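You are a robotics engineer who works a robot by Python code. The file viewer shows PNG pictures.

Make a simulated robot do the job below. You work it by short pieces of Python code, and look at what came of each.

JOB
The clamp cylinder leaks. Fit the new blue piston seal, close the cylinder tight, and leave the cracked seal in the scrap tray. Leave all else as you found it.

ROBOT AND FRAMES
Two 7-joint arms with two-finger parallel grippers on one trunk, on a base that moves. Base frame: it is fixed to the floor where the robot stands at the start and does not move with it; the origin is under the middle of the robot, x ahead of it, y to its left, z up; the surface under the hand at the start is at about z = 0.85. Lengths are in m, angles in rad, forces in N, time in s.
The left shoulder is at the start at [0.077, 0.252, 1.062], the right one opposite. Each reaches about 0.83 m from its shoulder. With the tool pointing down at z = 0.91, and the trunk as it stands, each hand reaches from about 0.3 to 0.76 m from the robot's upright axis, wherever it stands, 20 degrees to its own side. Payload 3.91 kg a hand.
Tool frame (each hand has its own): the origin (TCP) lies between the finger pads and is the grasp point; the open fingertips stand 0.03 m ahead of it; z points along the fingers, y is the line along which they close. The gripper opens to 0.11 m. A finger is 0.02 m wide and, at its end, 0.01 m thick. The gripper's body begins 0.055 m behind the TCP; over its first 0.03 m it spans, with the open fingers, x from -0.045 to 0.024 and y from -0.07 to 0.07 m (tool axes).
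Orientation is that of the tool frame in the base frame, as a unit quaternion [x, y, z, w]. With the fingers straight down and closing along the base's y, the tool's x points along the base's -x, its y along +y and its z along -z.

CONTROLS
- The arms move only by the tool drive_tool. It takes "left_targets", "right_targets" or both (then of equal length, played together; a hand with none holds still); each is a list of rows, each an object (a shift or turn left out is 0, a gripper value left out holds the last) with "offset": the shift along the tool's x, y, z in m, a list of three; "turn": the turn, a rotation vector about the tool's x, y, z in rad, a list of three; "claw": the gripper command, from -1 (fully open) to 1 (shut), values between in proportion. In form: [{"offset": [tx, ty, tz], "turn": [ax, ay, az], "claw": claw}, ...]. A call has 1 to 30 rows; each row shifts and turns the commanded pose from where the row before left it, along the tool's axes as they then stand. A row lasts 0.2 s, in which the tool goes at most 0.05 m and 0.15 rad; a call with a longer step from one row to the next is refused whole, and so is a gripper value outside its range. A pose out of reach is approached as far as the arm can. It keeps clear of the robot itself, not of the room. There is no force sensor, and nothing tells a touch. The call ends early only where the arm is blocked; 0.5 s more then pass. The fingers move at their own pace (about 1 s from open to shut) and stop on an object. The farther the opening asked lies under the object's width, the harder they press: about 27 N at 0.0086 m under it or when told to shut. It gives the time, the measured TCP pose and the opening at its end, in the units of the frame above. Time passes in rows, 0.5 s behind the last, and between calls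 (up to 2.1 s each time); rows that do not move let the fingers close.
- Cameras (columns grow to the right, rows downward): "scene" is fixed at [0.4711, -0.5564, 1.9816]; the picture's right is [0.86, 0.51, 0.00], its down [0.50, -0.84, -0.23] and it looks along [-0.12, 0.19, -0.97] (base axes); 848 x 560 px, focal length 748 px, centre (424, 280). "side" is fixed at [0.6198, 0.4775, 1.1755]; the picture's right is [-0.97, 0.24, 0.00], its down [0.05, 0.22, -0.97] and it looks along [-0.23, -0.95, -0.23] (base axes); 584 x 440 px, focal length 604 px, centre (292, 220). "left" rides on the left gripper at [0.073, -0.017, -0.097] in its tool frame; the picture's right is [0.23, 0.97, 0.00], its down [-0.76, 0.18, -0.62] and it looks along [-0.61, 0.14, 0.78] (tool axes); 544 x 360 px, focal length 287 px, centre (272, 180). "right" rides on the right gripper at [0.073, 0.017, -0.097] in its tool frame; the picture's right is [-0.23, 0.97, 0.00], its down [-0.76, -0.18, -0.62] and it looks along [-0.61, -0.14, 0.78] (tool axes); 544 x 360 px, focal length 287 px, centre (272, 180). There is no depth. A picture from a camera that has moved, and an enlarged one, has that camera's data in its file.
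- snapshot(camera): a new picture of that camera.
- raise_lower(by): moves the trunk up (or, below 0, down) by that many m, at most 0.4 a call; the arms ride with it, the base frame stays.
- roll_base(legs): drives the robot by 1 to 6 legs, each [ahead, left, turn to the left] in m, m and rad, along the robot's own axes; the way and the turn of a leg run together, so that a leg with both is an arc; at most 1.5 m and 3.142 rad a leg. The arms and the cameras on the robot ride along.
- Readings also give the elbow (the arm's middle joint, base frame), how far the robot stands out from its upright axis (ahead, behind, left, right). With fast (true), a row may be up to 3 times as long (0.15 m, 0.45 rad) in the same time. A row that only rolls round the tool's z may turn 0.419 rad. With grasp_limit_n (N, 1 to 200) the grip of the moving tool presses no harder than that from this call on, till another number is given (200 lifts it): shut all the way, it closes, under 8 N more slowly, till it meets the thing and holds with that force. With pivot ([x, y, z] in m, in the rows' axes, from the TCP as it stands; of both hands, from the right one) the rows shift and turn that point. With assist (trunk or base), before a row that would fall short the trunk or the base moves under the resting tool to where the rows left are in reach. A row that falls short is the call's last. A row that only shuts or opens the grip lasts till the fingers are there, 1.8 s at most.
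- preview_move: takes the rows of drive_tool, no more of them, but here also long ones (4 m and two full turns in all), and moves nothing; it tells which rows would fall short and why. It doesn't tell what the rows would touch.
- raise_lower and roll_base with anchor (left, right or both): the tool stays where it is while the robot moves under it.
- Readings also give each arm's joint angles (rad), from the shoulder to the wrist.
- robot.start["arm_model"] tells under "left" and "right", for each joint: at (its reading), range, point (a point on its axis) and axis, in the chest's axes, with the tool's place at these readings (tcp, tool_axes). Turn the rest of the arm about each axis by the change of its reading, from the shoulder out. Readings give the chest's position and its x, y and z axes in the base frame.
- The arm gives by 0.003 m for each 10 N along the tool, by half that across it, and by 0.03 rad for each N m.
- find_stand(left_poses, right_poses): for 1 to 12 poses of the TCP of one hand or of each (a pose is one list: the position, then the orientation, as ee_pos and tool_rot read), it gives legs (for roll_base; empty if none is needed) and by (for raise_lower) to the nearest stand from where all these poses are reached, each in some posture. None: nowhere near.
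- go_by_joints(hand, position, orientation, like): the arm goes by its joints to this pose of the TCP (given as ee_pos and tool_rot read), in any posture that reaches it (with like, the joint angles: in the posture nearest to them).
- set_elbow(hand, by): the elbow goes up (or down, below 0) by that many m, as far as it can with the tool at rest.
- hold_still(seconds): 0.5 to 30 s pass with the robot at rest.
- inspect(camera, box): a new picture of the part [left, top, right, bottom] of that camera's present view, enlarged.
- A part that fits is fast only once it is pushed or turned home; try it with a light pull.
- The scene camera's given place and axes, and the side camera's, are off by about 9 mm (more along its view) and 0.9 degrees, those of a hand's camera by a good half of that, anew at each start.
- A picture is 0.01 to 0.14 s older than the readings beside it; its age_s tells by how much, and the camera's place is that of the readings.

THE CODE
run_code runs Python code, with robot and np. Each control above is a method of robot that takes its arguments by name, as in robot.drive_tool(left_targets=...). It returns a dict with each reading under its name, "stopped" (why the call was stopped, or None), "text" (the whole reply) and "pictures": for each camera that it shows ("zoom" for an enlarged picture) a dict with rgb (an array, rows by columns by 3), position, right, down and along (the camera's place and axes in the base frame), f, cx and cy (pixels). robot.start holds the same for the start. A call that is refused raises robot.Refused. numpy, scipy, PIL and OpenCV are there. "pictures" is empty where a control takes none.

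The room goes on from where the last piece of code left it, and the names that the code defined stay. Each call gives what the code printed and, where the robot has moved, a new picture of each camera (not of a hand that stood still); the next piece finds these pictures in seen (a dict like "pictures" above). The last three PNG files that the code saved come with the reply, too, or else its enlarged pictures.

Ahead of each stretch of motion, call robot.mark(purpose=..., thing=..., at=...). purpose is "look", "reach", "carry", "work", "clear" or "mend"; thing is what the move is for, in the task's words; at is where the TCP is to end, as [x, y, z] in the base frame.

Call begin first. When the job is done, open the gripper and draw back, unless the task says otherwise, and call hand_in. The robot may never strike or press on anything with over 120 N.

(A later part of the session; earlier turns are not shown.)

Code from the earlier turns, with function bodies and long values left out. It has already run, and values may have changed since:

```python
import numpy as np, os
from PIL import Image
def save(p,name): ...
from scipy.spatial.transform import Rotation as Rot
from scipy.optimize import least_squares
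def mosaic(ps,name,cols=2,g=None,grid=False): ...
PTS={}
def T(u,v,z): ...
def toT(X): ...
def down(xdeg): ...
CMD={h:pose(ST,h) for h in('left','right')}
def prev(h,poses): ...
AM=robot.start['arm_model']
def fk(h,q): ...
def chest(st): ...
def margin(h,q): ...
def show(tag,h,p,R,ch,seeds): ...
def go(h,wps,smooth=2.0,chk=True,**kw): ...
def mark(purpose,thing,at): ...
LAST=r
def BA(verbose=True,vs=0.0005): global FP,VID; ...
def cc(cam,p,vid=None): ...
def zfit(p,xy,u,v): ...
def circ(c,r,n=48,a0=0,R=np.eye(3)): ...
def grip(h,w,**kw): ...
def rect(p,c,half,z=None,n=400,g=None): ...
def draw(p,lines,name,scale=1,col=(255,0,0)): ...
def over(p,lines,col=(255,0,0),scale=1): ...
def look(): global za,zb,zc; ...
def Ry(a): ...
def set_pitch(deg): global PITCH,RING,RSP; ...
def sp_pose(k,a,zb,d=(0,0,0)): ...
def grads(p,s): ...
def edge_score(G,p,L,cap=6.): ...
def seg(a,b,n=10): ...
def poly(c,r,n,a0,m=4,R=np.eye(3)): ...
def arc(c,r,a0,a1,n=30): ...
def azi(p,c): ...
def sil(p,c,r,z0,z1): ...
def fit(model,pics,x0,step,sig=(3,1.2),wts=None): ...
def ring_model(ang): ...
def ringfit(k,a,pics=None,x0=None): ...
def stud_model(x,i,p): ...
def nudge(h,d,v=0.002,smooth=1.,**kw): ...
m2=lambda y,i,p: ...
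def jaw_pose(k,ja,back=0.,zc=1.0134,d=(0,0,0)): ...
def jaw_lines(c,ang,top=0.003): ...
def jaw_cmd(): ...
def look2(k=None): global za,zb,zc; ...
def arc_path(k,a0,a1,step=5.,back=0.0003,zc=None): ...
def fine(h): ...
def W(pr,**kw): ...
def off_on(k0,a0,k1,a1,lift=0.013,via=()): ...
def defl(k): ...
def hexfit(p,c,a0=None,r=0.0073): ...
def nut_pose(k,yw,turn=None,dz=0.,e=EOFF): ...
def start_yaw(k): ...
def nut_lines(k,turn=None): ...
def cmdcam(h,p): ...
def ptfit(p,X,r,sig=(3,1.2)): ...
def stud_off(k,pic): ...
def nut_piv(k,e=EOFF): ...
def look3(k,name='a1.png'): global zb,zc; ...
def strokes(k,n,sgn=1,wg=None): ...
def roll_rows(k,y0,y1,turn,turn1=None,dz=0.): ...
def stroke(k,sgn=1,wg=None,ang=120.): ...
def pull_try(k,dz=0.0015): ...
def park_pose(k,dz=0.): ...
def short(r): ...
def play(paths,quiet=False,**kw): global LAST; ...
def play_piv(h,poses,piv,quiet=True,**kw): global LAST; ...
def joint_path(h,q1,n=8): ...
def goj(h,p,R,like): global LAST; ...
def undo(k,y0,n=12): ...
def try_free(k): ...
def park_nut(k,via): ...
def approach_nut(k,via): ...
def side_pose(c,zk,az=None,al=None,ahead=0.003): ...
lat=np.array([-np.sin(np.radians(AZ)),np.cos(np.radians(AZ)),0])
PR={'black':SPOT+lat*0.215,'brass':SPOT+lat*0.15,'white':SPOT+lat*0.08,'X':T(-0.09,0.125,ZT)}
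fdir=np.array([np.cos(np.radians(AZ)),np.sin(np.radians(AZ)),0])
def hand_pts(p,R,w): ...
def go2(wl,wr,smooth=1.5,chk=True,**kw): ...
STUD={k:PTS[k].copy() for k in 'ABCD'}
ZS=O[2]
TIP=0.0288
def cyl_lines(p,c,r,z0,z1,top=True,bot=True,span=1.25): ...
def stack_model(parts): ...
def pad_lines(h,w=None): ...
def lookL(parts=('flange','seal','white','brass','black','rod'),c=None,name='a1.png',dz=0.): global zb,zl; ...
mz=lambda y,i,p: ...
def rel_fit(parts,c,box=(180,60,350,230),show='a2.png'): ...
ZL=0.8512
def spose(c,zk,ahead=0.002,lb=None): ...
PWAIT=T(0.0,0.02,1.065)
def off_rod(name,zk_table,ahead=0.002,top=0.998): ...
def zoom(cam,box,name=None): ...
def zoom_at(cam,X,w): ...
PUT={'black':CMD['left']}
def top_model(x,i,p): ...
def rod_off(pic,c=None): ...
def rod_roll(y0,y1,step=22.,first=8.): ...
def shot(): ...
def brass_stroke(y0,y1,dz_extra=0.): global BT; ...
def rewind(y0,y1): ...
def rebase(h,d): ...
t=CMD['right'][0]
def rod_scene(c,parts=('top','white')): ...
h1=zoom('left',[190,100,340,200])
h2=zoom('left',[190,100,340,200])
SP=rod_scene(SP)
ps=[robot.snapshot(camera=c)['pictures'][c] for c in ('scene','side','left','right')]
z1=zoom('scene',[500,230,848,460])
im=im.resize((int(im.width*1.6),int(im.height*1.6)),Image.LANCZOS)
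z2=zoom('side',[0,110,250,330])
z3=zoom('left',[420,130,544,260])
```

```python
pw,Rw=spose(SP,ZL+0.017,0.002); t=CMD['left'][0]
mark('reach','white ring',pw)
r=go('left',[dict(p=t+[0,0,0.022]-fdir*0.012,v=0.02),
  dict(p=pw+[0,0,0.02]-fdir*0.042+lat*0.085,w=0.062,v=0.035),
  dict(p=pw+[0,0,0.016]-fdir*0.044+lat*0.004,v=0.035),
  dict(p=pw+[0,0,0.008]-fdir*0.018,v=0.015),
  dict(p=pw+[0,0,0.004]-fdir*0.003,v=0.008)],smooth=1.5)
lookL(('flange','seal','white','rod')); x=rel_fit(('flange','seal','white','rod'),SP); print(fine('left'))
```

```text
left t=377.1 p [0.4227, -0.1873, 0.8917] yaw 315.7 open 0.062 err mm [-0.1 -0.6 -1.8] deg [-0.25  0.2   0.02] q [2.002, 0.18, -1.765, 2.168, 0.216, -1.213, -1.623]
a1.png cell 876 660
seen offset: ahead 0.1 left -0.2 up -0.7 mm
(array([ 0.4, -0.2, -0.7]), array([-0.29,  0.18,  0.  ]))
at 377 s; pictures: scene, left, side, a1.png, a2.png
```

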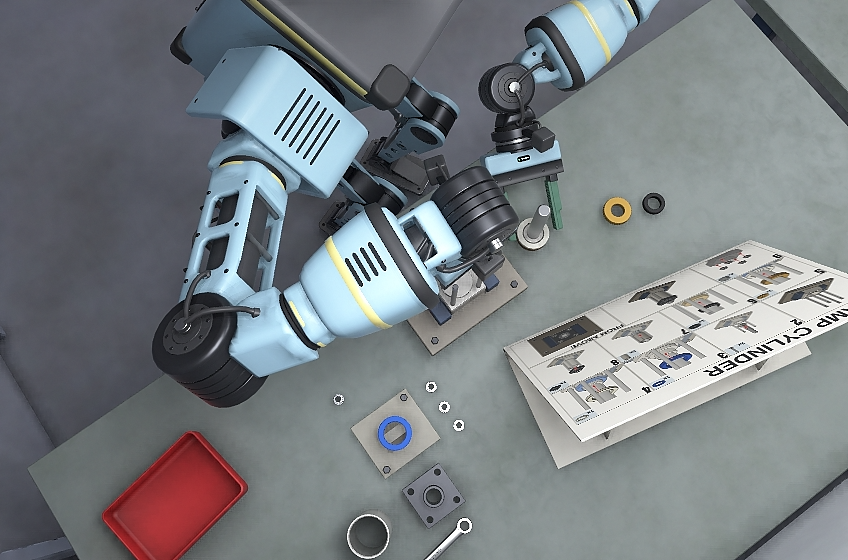

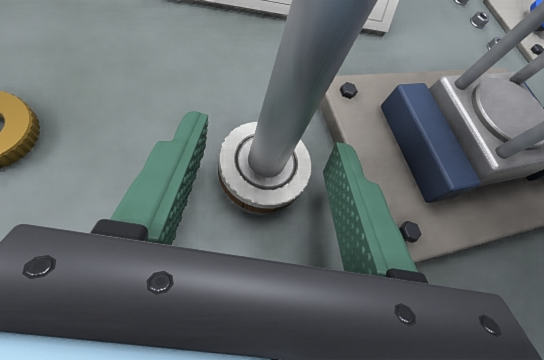

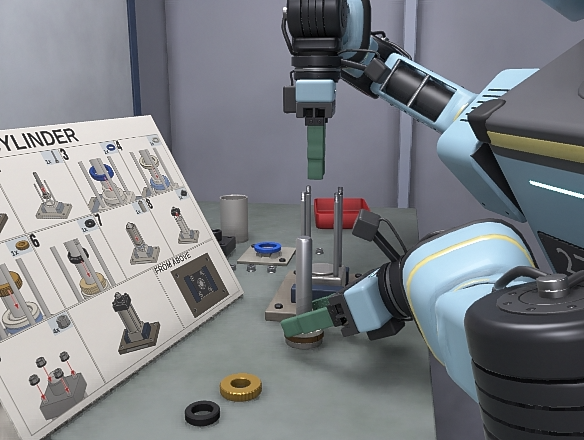

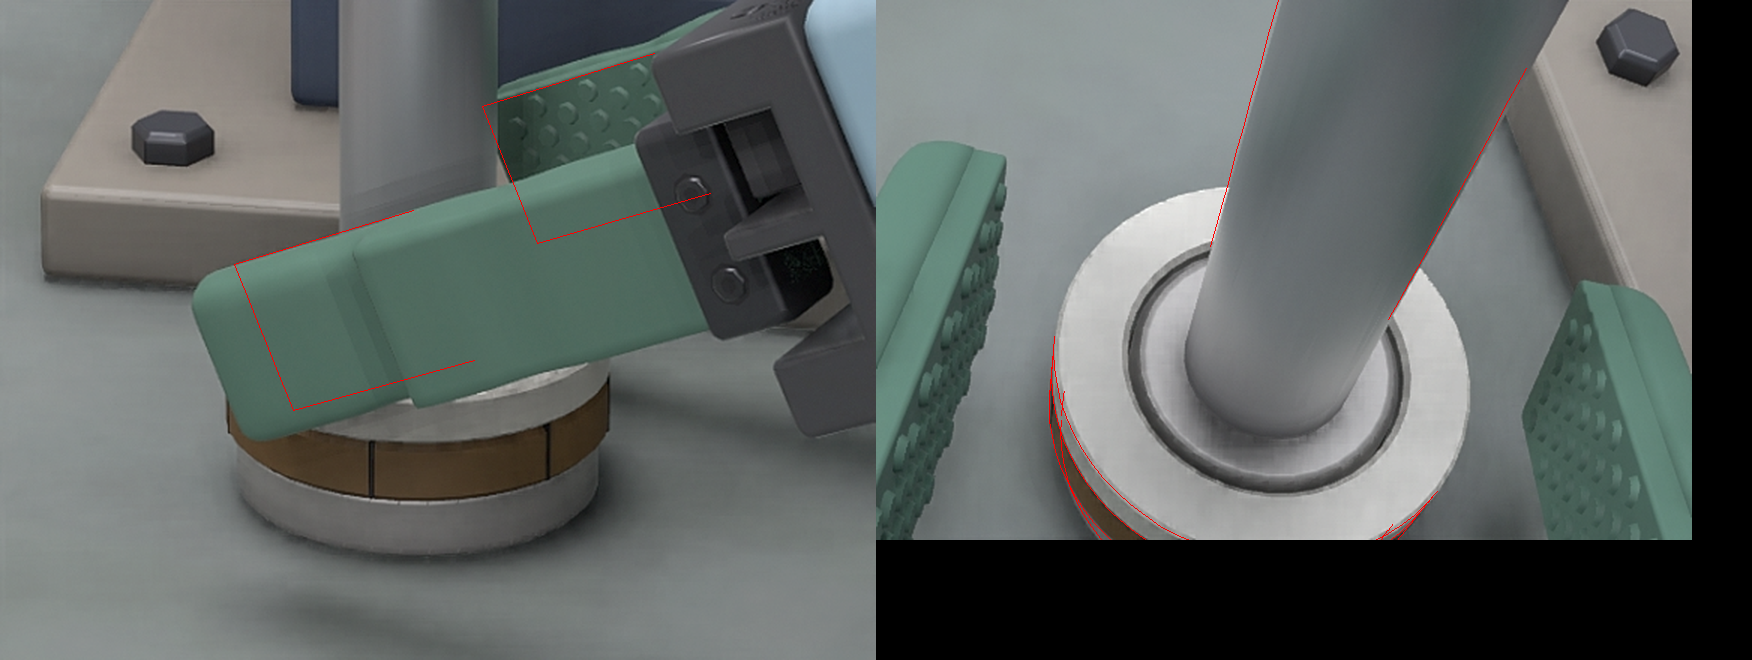

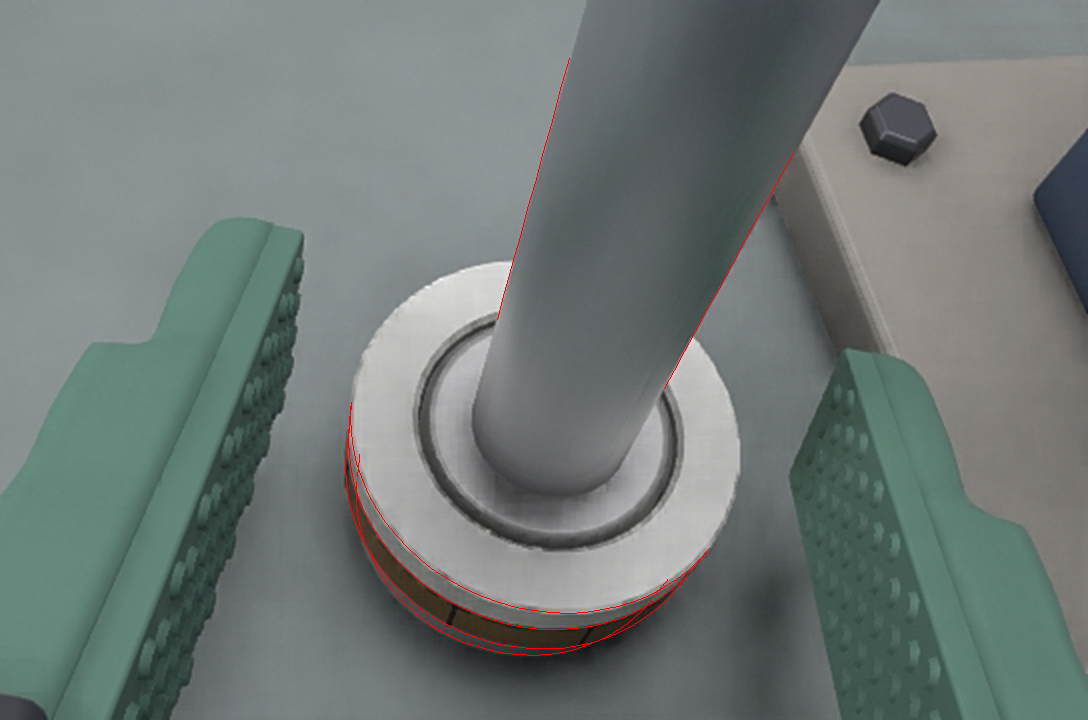

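```python
pw,Rw=spose(SP,ZL+0.0166,0.002)
mark('reach','white ring',pw)
r=go('left',[dict(p=pw,w=0.056,v=0.004)],smooth=1.,chk=False,quiet=True)
r=grip('left',0.043)
ph=spose(PR['white'],ZL+0.0009,0.002)[0]
mark('carry','white ring',ph)
r=nudge('left',[0,0,0.004],v=0.002)
lookL(('flange','seal','rod'))
```

```text
left t=378.6 p [0.4247, -0.1875, 0.8894] yaw 315.8 open 0.0481 err mm [-0.2  1.3  0.3] deg [-0.34  0.13  0.13] q [1.995, 0.176, -1.768, 2.154, 0.208, -1.204, -1.623]
left t=379.4 p [0.4257, -0.1893, 0.8921] yaw 315.5 open 0.0483 err mm [ 0.8 -0.5 -1. ] deg [-0.31  0.05  0.01] q [2.002, 0.175, -1.763, 2.155, 0.218, -1.206, -1.625]
a1.png cell 876 660
at 379 s; pictures: scene, left, side, a1.png
```

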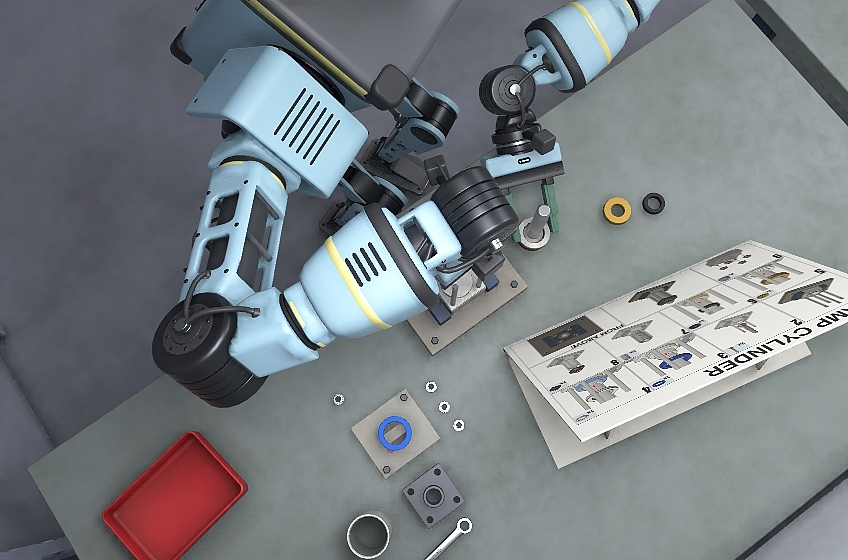

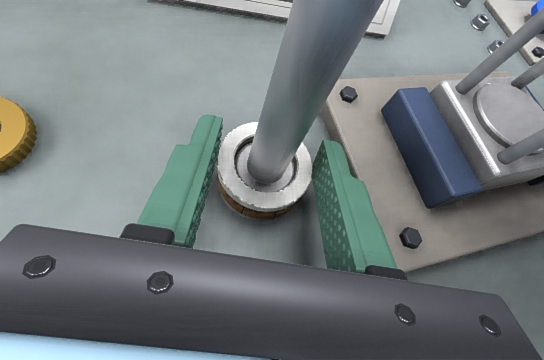

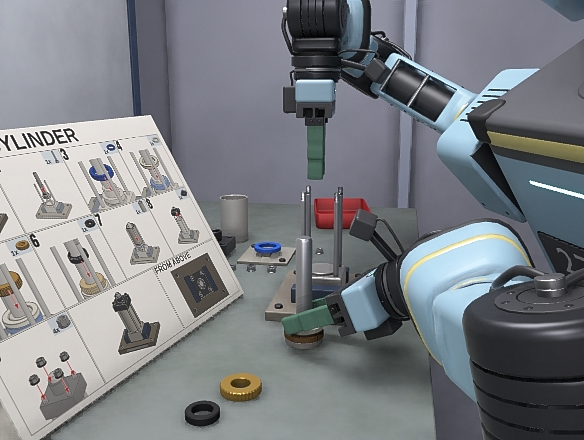

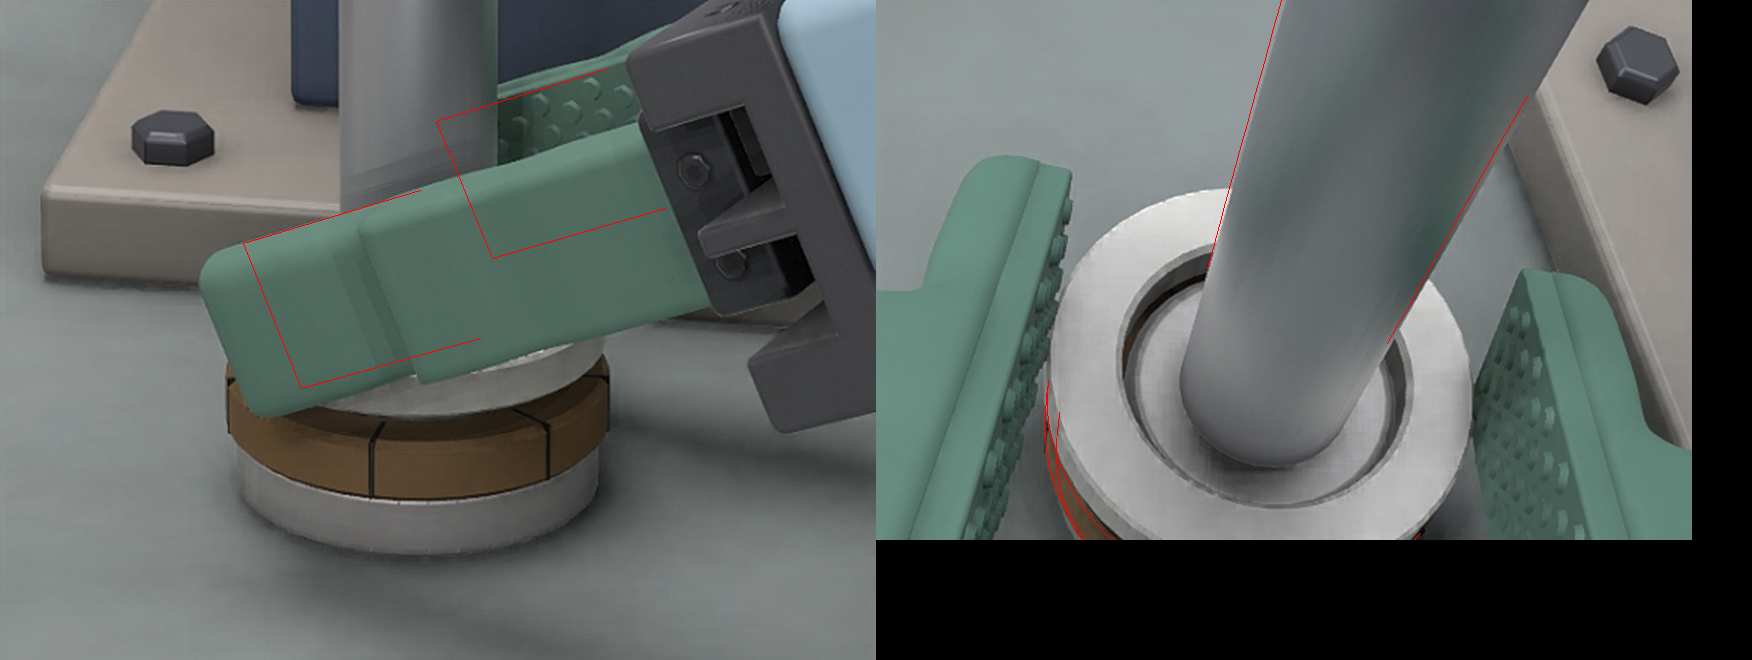

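```python
r=off_rod('white',0.0009,0.002)
zb=zoom_at('side',PR['white']+[0,0,0.01],90); zl=zoom('left',[150,80,400,245]); mosaic([zb,zl],'a1.png'); print(fine('left'))
```

```text
left t=383.2 p [0.4734, -0.1356, 0.8748] yaw 315.5 open 0.0483 err mm [ 0.5  0.5 -0.1] deg [-0.31  0.05  0.01] q [1.927, 0.386, -1.726, 2.14, 0.192, -1.016, -1.752]
a1.png cell 584 440
(array([ 0.4,  0.5, -0.1]), array([-0.34,  0.1 ,  0.01]))
at 383 s; pictures: scene, left, side, a1.png
```

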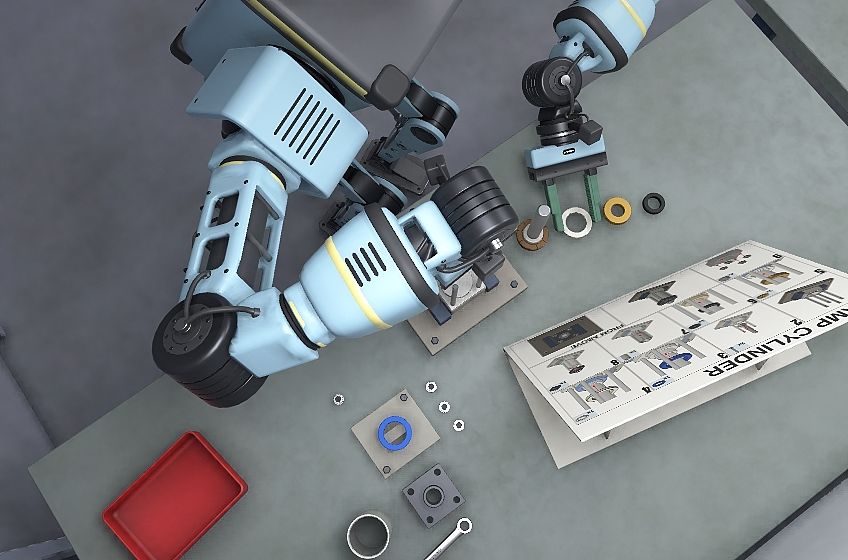

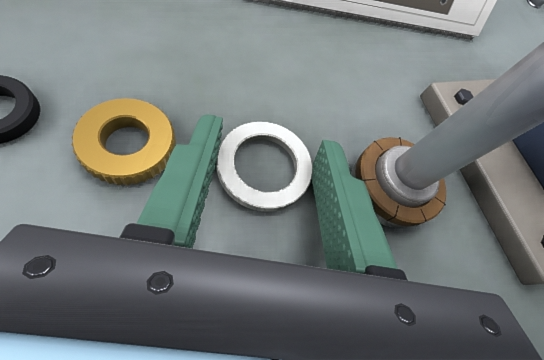

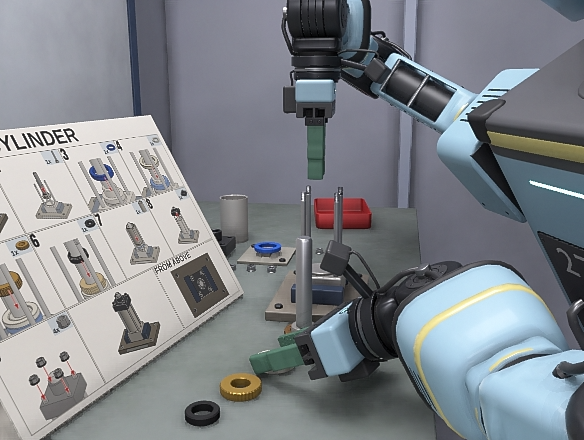

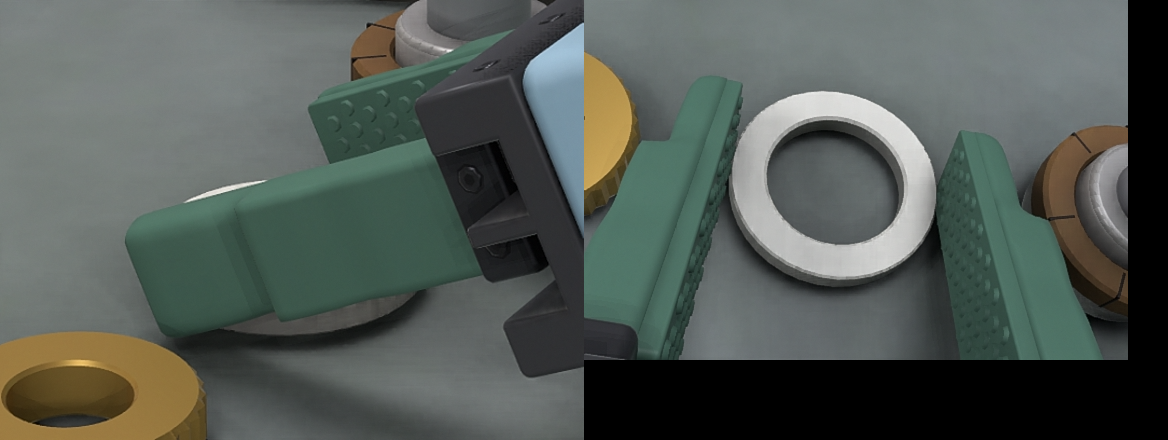

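```python
r=nudge('left',[0,0,-0.0015],v=0.0015,quiet=True); PUT['white']=CMD['left']
mark('clear','white ring',CMD['left'][0]+[0,0,0.015]-fdir*0.01)
r=grip('left',0.056)
zw=zoom('left',[180,90,350,220])
ps_,Rs_=spose(SP,ZL+0.0086,0.002); t=CMD['left'][0]
mark('reach','cracked seal',ps_)
r=go('left',[dict(p=t+[0,0,0.016]-fdir*0.010,v=0.015),
  dict(p=t+[0,0,0.026]-fdir*0.046-lat*0.008,v=0.03,w=0.06),
  dict(p=ps_+[0,0,0.018]-fdir*0.046+lat*0.004,v=0.03),
  dict(p=ps_+[0,0,0.008]-fdir*0.018,v=0.015,w=0.058),
  dict(p=ps_+[0,0,0.003]-fdir*0.002,v=0.008)],smooth=1.5)
lookL(('flange','seal','rod')); x=rel_fit(('flange','seal','rod'),SP); print(fine('left')); save(zw,'a3.png')
```

```text
left t=384.3 p [0.4733, -0.137, 0.8726] yaw 315.8 open 0.056 err mm [ 0.4 -0.9 -0.8] deg [-0.34  0.13  0.13] q [1.922, 0.384, -1.726, 2.138, 0.187, -1.018, -1.751]
left t=386.8 p [0.4236, -0.1874, 0.8838] yaw 315.3 open 0.0584 err mm [ 0.1  0.  -0.3] deg [-0.26  0.03 -0.08] q [1.922, 0.19, -1.724, 2.154, 0.187, -1.216, -1.696]
a1.png cell 876 660
seen offset: ahead -0.9 left -0.7 up -0.8 mm
(array([ 0.8, -0. ,  0.1]), array([-0.26,  0.03, -0.09]))
at 387 s; pictures: scene, left, side, a1.png, a2.png, a3.png
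```

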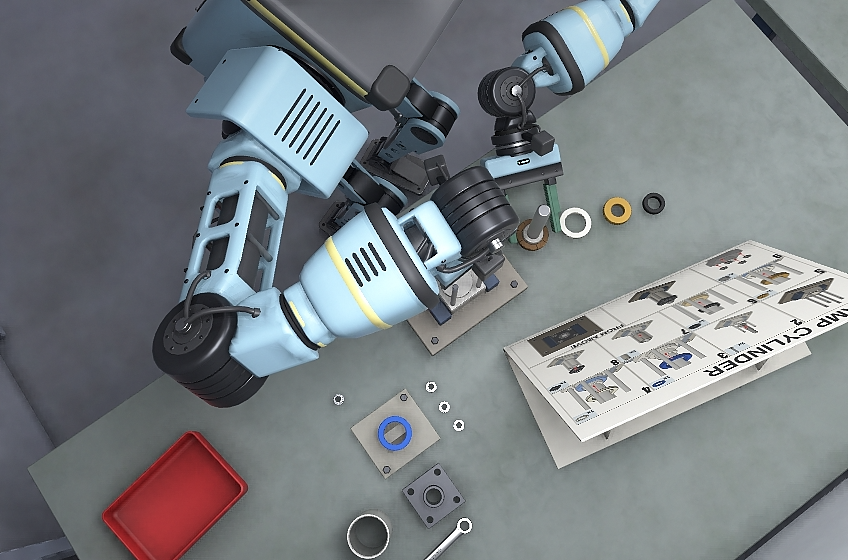

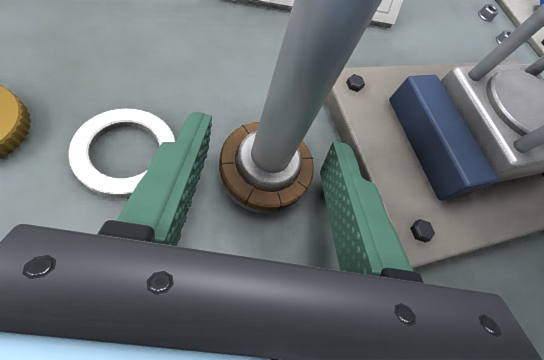

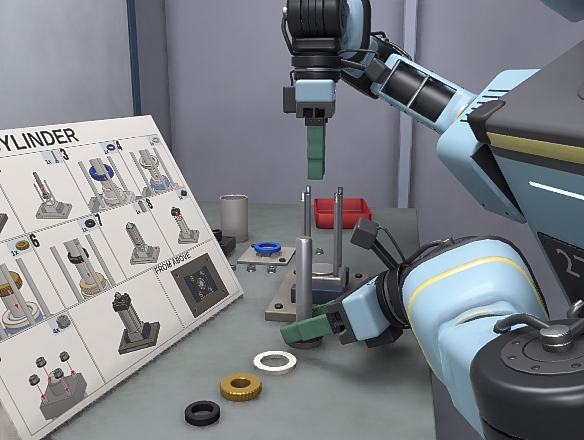

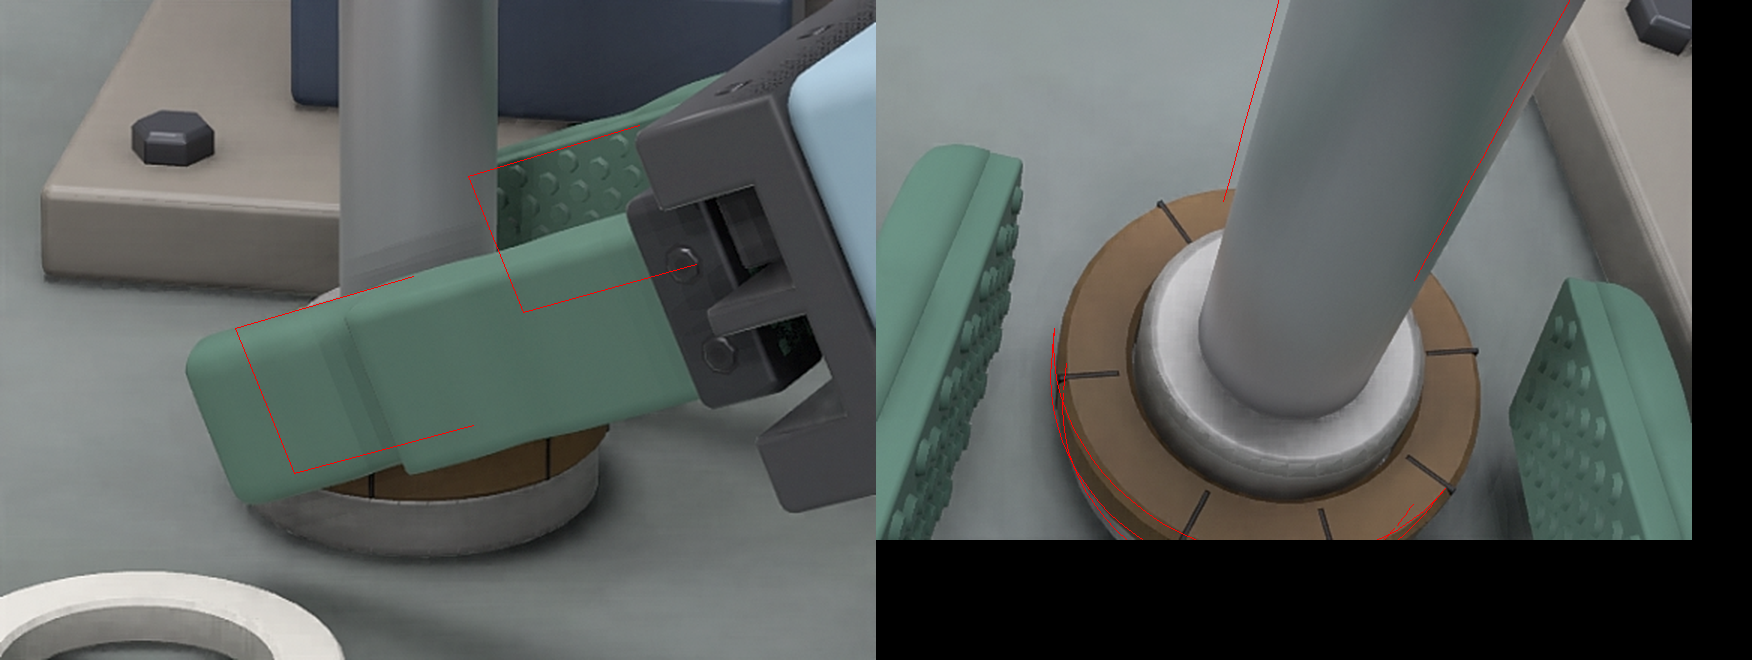

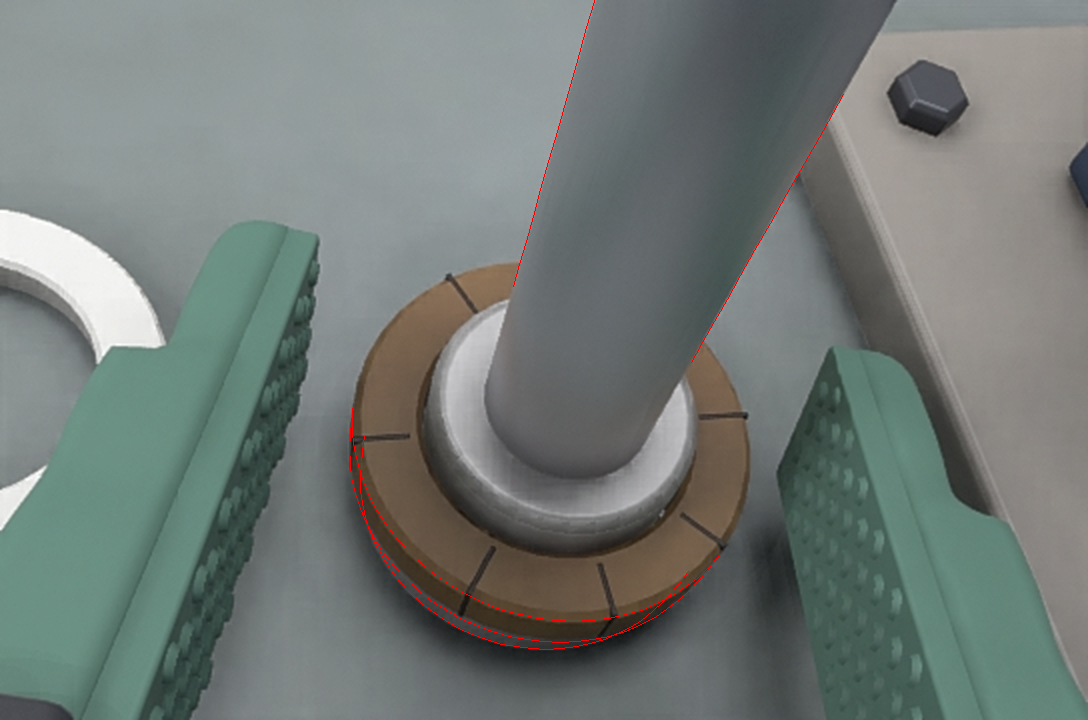

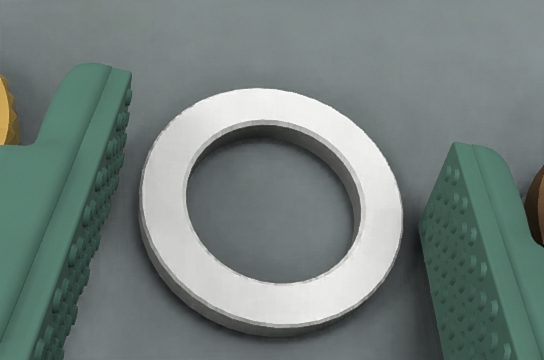

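```python
ps_,Rs_=spose(SP,ZL+0.0083,0.002); ps_=ps_-lat*0.0006-fdir*0.0005
mark('reach','cracked seal',ps_)
r=go('left',[dict(p=ps_,w=0.055,v=0.003)],smooth=1.,chk=False,quiet=True)
r=grip('left',0.042); SEALG=CMD['left']
zs0=zoom('left',[190,90,340,225])
mark('work','cracked seal',ps_+[0,0,0.004])
r=nudge('left',[0,0,0.004],v=0.0015)
lookL(('flange','rod')); print(fine('left'))
```

```text
left t=388.6 p [0.4234, -0.1886, 0.8814] yaw 315.3 open 0.0479 err mm [-0.7  0.3  0.6] deg [-0.13  0.08 -0.05] q [1.915, 0.185, -1.728, 2.147, 0.178, -1.215, -1.695]
left t=389.5 p [0.4235, -0.1899, 0.8842] yaw 315.2 open 0.0479 err mm [-0.6 -1.  -0.6] deg [-0.17 -0.01 -0.03] q [1.922, 0.185, -1.721, 2.15, 0.188, -1.218, -1.696]
a1.png cell 876 660
(array([-0.1, -0.1,  0. ]), array([-0.21,  0.04, -0.01]))
at 390 s; pictures: scene, left, side, a1.png
```

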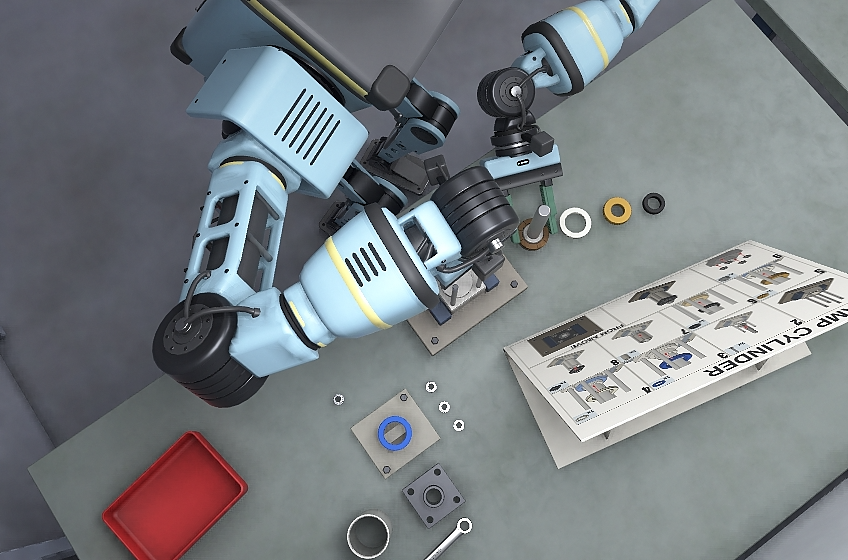

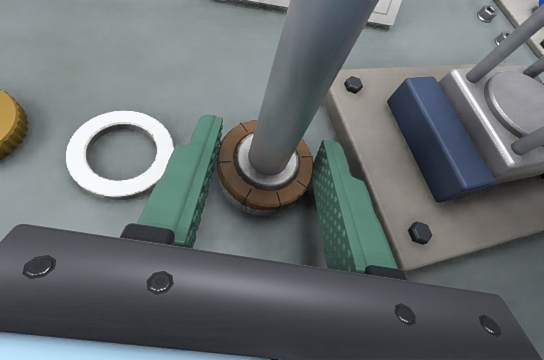

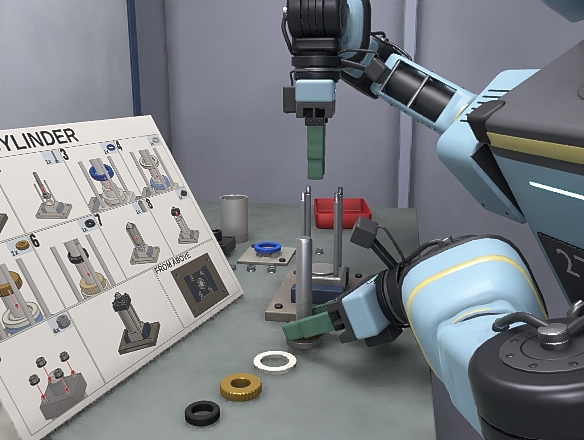

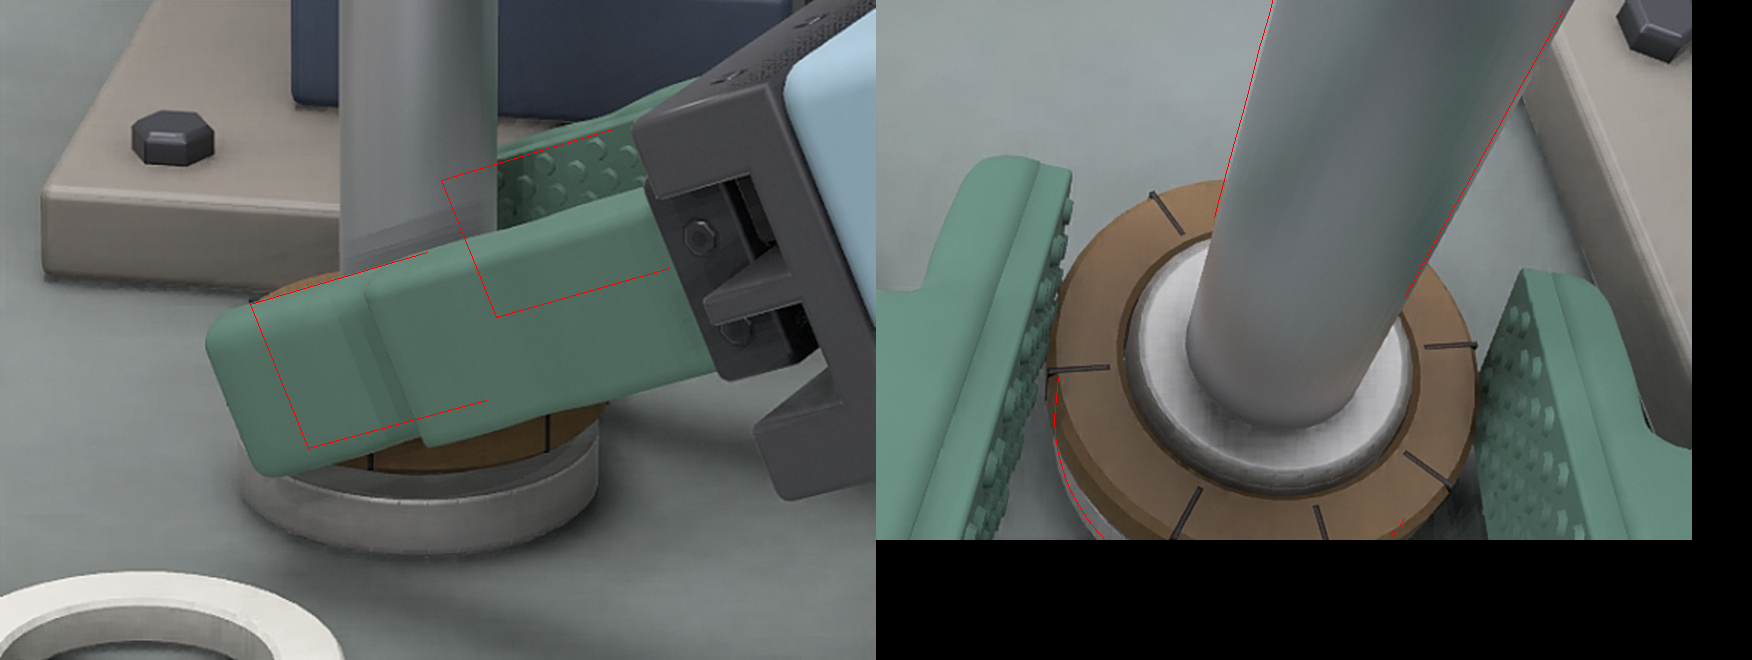

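```python
ch=chest(LAST); qr=LAST['right_joint angles']; ql=LAST['left_joint angles']
print(np.round(np.array(AM['right']['range']),2))
for uv in [(-0.09,0.125),(-0.095,0.11),(-0.1,0.10),(-0.085,0.135)]:
    X=T(uv[0],uv[1],ZL); print(uv,np.round(X,3))
    show(' L','left',*spose(X,ZL+0.001),ch,[ql])
    for y in (130,160,190,220): show(' R%d'%y,'right',X+[0,0,0.03],down(y),ch,[qr])
t,R=CMD['left']; up=t.copy(); up[2]=spose(SP,0.998)[0][2]; pX=spose(PR['X'],ZL+0.0003)[0]
print(prev('left',[(up,R),(pX+[0,0,0.05],R),(pX,R)]))
tray=T(0.03,-0.49,0.9)
for y in (130,160,190,220,250):
    show('tray %d'%y,'right',tray,down(y),ch,[qr,[0.5,2.1,0.6,2.2,2.28,-1.63,0.6]]); show('seal %d'%y,'right',PTS['seal']+[0,0,0.02],down(y),ch,[qr,[0.5,2.1,0.6,2.2,2.28,-1.63,0.6]])
```

```text
[[-1.15  2.97]
 [-0.4   2.57]
 [-2.57  2.57]
 [ 0.03  2.51]
 [-2.86  2.86]
 [-2.01  2.01]
 [-3.    3.  ]]
(-0.09, 0.125) [ 0.345 -0.183  0.851]
 L [ 1.84  0.11 -1.81  2.38  0.06 -1.53 -1.63] 0.0 0.0 [-0.2   0.5   0.96] 0.14 4
 R130 [-0.91  2.49  1.5   2.37  1.62 -1.51  2.58] 0.0 0.0 [ 0.05 -0.15  1.09] 0.08 2
 R160 [-0.91  2.49  1.5   2.37  1.62 -1.51  2.06] 0.0 0.0 [ 0.05 -0.15  1.09] 0.08 2
 R190 [-0.91  2.49  1.5   2.37  1.62 -1.51  1.53] 0.0 0.0 [ 0.05 -0.15  1.09] 0.08 2
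 R220 [-0.91  2.49  1.5   2.37  1.62 -1.51  1.01] 0.0 0.0 [ 0.05 -0.15  1.09] 0.08 2
(-0.095, 0.11) [ 0.334 -0.195  0.851]
 L [ 1.83  0.05 -1.81  2.36  0.06 -1.57 -1.62] 0.0 0.0 [-0.19  0.48  0.95] 0.16 4
 R130 [-0.91  2.44  1.5   2.42  1.62 -1.51  2.59] 0.0 0.0 [ 0.04 -0.17  1.09] 0.09 4
 R160 [-0.91  2.44  1.5   2.42  1.62 -1.51  2.07] 0.0 0.0 [ 0.04 -0.17  1.09] 0.09 4
 R190 [-0.91  2.44  1.5   2.42  1.62 -1.51  1.54] 0.0 0.0 [ 0.04 -0.17  1.09] 0.09 4
 R220 [-0.91  2.44  1.5   2.42  1.62 -1.51  1.02] 0.0 0.0 [ 0.04 -0.17  1.09] 0.09 4
(-0.1, 0.1) [ 0.326 -0.202  0.851]
 L [ 1.82  0.02 -1.81  2.35  0.06 -1.6  -1.62] 0.0 0.0 [-0.19  0.46  0.95] 0.16 4
 R130 [-0.9   2.42  1.5   2.46  1.62 -1.51  2.6 ] 0.0 0.0 [ 0.04 -0.17  1.09] 0.06 4
 R160 [-0.9   2.42  1.5   2.46  1.62 -1.51  2.08] 0.0 0.0 [ 0.04 -0.17  1.09] 0.06 4
 R190 [-0.9   2.42  1.5   2.46  1.62 -1.51  1.56] 0.0 0.0 [ 0.04 -0.17  1.09] 0.06 4
 R220 [-0.9   2.42  1.5   2.46  1.62 -1.51  1.03] 0.0 0.0 [ 0.04 -0.17  1.09] 0.06 4
(-0.085, 0.135) [ 0.353 -0.176  0.851]
 L [ 1.85  0.15 -1.8   2.38  0.06 -1.49 -1.63] 0.0 0.0 [-0.21  0.51  0.96] 0.13 4
 R130 [-0.91  2.51  1.5   2.33  1.62 -1.51  2.57] 0.0 0.0 [ 0.05 -0.14  1.09] 0.05 2
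 R160 [-0.91  2.51  1.5   2.33  1.62 -1.51  2.04] 0.0 0.0 [ 0.05 -0.14  1.09] 0.05 2
 R190 [-0.91  2.51  1.5   2.33  1.62 -1.51  1.52] 0.0 0.0 [ 0.05 -0.14  1.09] 0.05 2
 R220 [-0.91  2.51  1.5   2.33  1.62 -1.51  1.  ] 0.0 0.0 [ 0.05 -0.14  1.09] 0.05 2
every row is in reach
{'stopped': None, 'text': 'every row is in reach', 'every row is in reach': '', 'pictures': {}}
tray 130 [-0.79  1.1   1.57  1.55  1.47 -1.76  0.37] 0.0 0.0 [-0.27 -0.43  1.04] 0.25 6
seal 130 [-0.46  1.59  1.07  1.91  1.6  -1.62  1.22] 0.0 0.0 [-0.12 -0.39  1.07] 0.39 6
tray 160 [-0.79  1.1   1.57  1.55  1.47 -1.76 -0.15] 0.0 0.0 [-0.27 -0.43  1.04] 0.25 6
seal 160 [-0.46  1.59  1.07  1.91  1.6  -1.62  0.7 ] 0.0 0.0 [-0.12 -0.39  1.07] 0.39 6
tray 190 [-0.79  1.1   1.57  1.55  1.47 -1.76 -0.68] 0.0 0.0 [-0.27 -0.43  1.04] 0.25 6
seal 190 [-0.46  1.59  1.07  1.91  1.6  -1.62  0.18] 0.0 0.0 [-0.12 -0.39  1.07] 0.39 6
tray 220 [-0.79  1.1   1.57  1.55  1.47 -1.76 -1.2 ] 0.0 0.0 [-0.27 -0.43  1.04] 0.25 6
seal 220 [-0.46  1.59  1.07  1.91  1.6  -1.62 -0.35] 0.0 0.0 [-0.12 -0.39  1.07] 0.39 6
tray 250 [-0.79  1.1   1.57  1.55  1.47 -1.76 -1.72] 0.0 0.0 [-0.27 -0.43  1.04] 0.25 6
seal 250 [-0.46  1.59  1.07  1.91  1.6  -1.62 -0.87] 0.0 0.0 [-0.12 -0.39  1.07] 0.39 6
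at 390 s; pictures: scene, side
```

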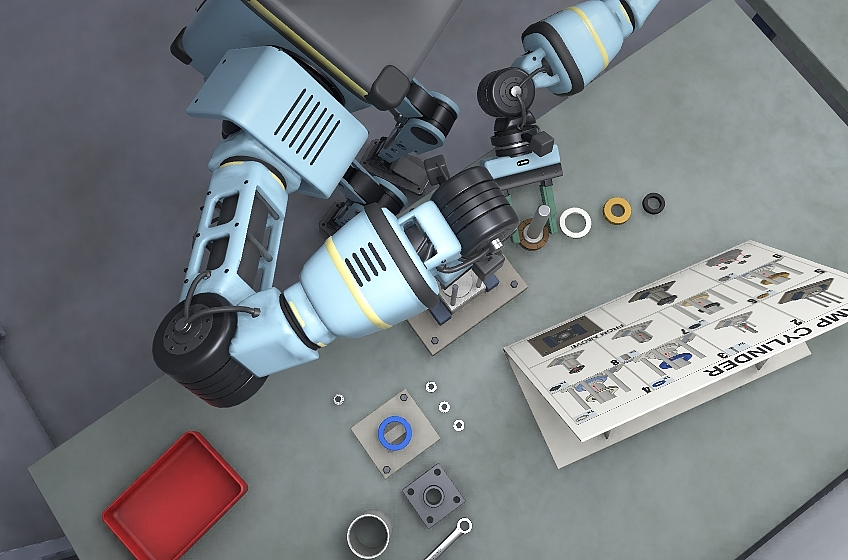

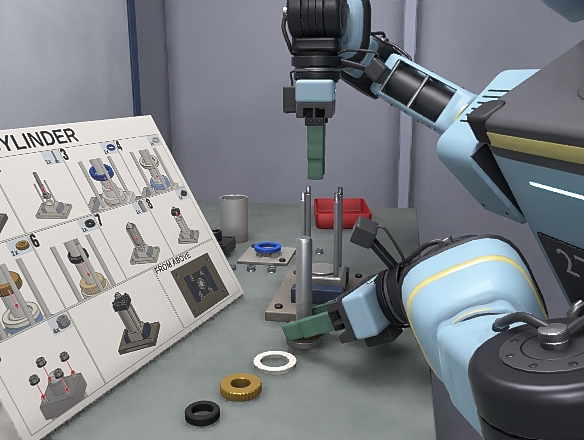

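```python
def armpts(h,q,ch):
    _,_,pts=fk(h,q); return [ch[0]+ch[1]@p for p in pts]
print(np.round(armpts('right',np.array(qr),ch),3))
def segd(a,b,p):
    s=np.clip((p-a)@(b-a)/((b-a)@(b-a)),0,1); return np.linalg.norm(a+s*(b-a)-p)
def manifold(h,p,R,ch,q0,j=0,vals=None):
    out=[]; rg=np.array(AM[h]['range']); cp,cR=ch; pl=cR.T@(p-cp); Rl=cR.T@R; q=np.array(q0,float)
    for v in vals:
        def f(x):
            a,b,_=fk(h,x); return np.concatenate([(a-pl)*100,Rot.from_matrix(b@Rl.T).as_rotvec()*20,[10*(x[j]-v)]])
        s=least_squares(f,q); q=s.x; out.append((q.copy(),s.cost))
    return out
for uv in [(-0.09,0.125),(-0.095,0.115)]:
  X=T(uv[0],uv[1],ZL)
  for q,c in manifold('right',X+[0,0,0.03],down(160),ch,[-0.91,2.49,1.5,2.37,1.62,-1.51,2.06],0,np.arange(-1.15,0.3,0.15)):
    A=armpts('right',q,ch); d=min(segd(A[3],A[5],np.r_[STUD[k][:2],ZS]) for k in 'ABCD')
    print(np.round(q,2),'elbow',np.round(toT(A[3]),3),'wrist',np.round(toT(A[5]),3),'stud dist %.3f'%d,margin('right',q),round(c,5))
```

```text
[[ 0.076 -0.242  1.062]
 [ 0.076 -0.312  1.062]
 [ 0.111 -0.399  1.097]
 [ 0.216 -0.587  1.19 ]
 [ 0.284 -0.517  1.221]
 [ 0.384 -0.336  1.254]
 [ 0.384 -0.336  1.199]]
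[-1.15  2.5   1.75  2.37  1.56 -1.71  2.06] elbow [ 0.046 -0.149  1.027] wrist [-0.09   0.125  1.071] stud dist 0.031 (np.float64(0.0), 1) 0.0
[-1.    2.48  1.6   2.37  1.6  -1.59  2.06] elbow [ 0.047 -0.151  1.065] wrist [-0.09   0.125  1.071] stud dist 0.051 (np.float64(0.08), 2) 0.0
[-0.85  2.49  1.44  2.37  1.64 -1.46  2.05] elbow [ 0.045 -0.151  1.103] wrist [-0.09   0.125  1.071] stud dist 0.068 (np.float64(0.07), 2) 0.0
[-0.7   2.52  1.29  2.37  1.68 -1.33  2.04] elbow [ 0.038 -0.147  1.141] wrist [-0.09   0.125  1.071] stud dist 0.082 (np.float64(0.05), 2) 0.0
[-0.55  2.56  1.14  2.37  1.73 -1.19  2.02] elbow [ 0.027 -0.139  1.181] wrist [-0.09   0.125  1.071] stud dist 0.095 (np.float64(0.0), 2) 0.0
[-0.4   2.63  0.99  2.37  1.8  -1.04  1.99] elbow [ 0.009 -0.125  1.222] wrist [-0.09   0.125  1.071] stud dist 0.108 (np.float64(-0.07), 2) 0.0
[-0.25  2.74  0.84  2.37  1.89 -0.86  1.93] elbow [-0.017 -0.104  1.264] wrist [-0.09   0.125  1.071] stud dist 0.120 (np.float64(-0.17), 2) 0.0
[-0.1   2.89  0.68  2.37  2.05 -0.66  1.81] elbow [-0.056 -0.073  1.306] wrist [-0.09   0.125  1.071] stud dist 0.129 (np.float64(-0.32), 2) 0.0
[ 0.05  3.1   0.53  2.37  2.42 -0.44  1.47] elbow [-0.114 -0.025  1.34 ] wrist [-0.09   0.125  1.071] stud dist 0.133 (np.float64(-0.54), 2) 0.0
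[ 0.2   3.41  0.37  2.37  3.45 -0.35  0.51] elbow [-0.197  0.045  1.35 ] wrist [-0.09   0.125  1.071] stud dist 0.133 (np.float64(-0.85), 2) 0.0
[-1.15  2.47  1.75  2.41  1.56 -1.71  2.07] elbow [ 0.044 -0.157  1.028] wrist [-0.095  0.115  1.071] stud dist 0.032 (np.float64(0.0), 1) 0.0
[-1.    2.46  1.6   2.41  1.6  -1.59  2.07] elbow [ 0.046 -0.16   1.065] wrist [-0.095  0.115  1.071] stud dist 0.051 (np.float64(0.11), 2) 0.0
[-0.85  2.47  1.45  2.41  1.63 -1.46  2.07] elbow [ 0.043 -0.159  1.103] wrist [-0.095  0.115  1.071] stud dist 0.069 (np.float64(0.1), 2) 0.0
[-0.7   2.49  1.29  2.41  1.67 -1.33  2.06] elbow [ 0.037 -0.155  1.14 ] wrist [-0.095  0.115  1.071] stud dist 0.082 (np.float64(0.08), 2) 0.0
[-0.55  2.53  1.14  2.41  1.72 -1.2   2.04] elbow [ 0.026 -0.147  1.179] wrist [-0.095  0.115  1.071] stud dist 0.094 (np.float64(0.03), 2) 0.0
[-0.4   2.6   0.99  2.41  1.78 -1.05  2.01] elbow [ 0.01  -0.134  1.22 ] wrist [-0.095  0.115  1.071] stud dist 0.106 (np.float64(-0.04), 2) 0.0
[-0.25  2.71  0.84  2.41  1.86 -0.87  1.96] elbow [-0.016 -0.114  1.262] wrist [-0.095  0.115  1.071] stud dist 0.117 (np.float64(-0.14), 2) 0.0
[-0.1   2.85  0.69  2.41  2.   -0.67  1.85] elbow [-0.053 -0.083  1.304] wrist [-0.095  0.115  1.071] stud dist 0.125 (np.float64(-0.29), 2) 0.0
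[ 0.05  3.06  0.54  2.41  2.34 -0.44  1.55] elbow [-0.109 -0.036  1.34 ] wrist [-0.095  0.115  1.071] stud dist 0.128 (np.float64(-0.5), 2) 0.0
[ 0.2   3.37  0.38  2.41  3.34 -0.32  0.59] elbow [-0.19   0.034  1.353] wrist [-0.095  0.115  1.071] stud dist 0.128 (np.float64(-0.8), 2) 0.0
at 390 s; pictures: none, as the robot has not moved
```

```python
t,R=CMD['left']; up=t.copy(); up[2]=spose(SP,1.0)[0][2]; HO_L=(up,R)
mark('carry','cracked seal',up)
r=go('left',[dict(p=t+[0,0,0.012],v=0.006),dict(p=up,v=0.02)],smooth=1.5)
zb=zoom('side',[250,90,430,270]); zs=zoom('scene',[470,90,620,240]); zr=zoom('right',[330,0,544,140]); zl=zoom('left',[190,90,340,225])
mosaic([zb,zs,zr,zl],'a1.png'); print(fine('left'))
CH=SP+[0,0,1.0-ZL]
pp=CH+fdir*0.0189+[0,0,TIP+0.001]
for y in (225,200,250):
    print(y,prev('right',[(pp+[0,0,0.04]+fdir*0.02,down(y)),(pp+[0,0,0.02],down(y)),(pp,down(y))])['text'])
    show('R','right',pp,down(y),chest(LAST),[qr])
```

```text
left t=391.9 p [0.4253, -0.1888, 1.0212] yaw 315.2 open 0.0479 err mm [ 1.2  0.1 -0.1] deg [-0.17 -0.01 -0.03] q [2.175, 0.176, -1.463, 2.189, 0.593, -1.299, -1.785]
a1.png cell 848 560
(array([ 0.8, -0.2,  0.4]), array([-0.21, -0.03, -0.05]))
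every row is in reach
225 every row is in reach
R [-0.6   2.47  1.55  1.92  1.95 -1.69  0.47] 0.0 0.0 [ 0.02 -0.17  1.17] 0.1 2
every row is in reach
200 every row is in reach
R [-0.59  2.47  1.55  1.92  1.96 -1.68  0.91] 0.0 0.0 [ 0.02 -0.17  1.17] 0.1 2
every row is in reach
250 every row is in reach
R [-0.6   2.47  1.56  1.92  1.95 -1.69  0.04] 0.0 0.0 [ 0.03 -0.17  1.17] 0.1 2
at 392 s; pictures: scene, left, side, a1.png
```

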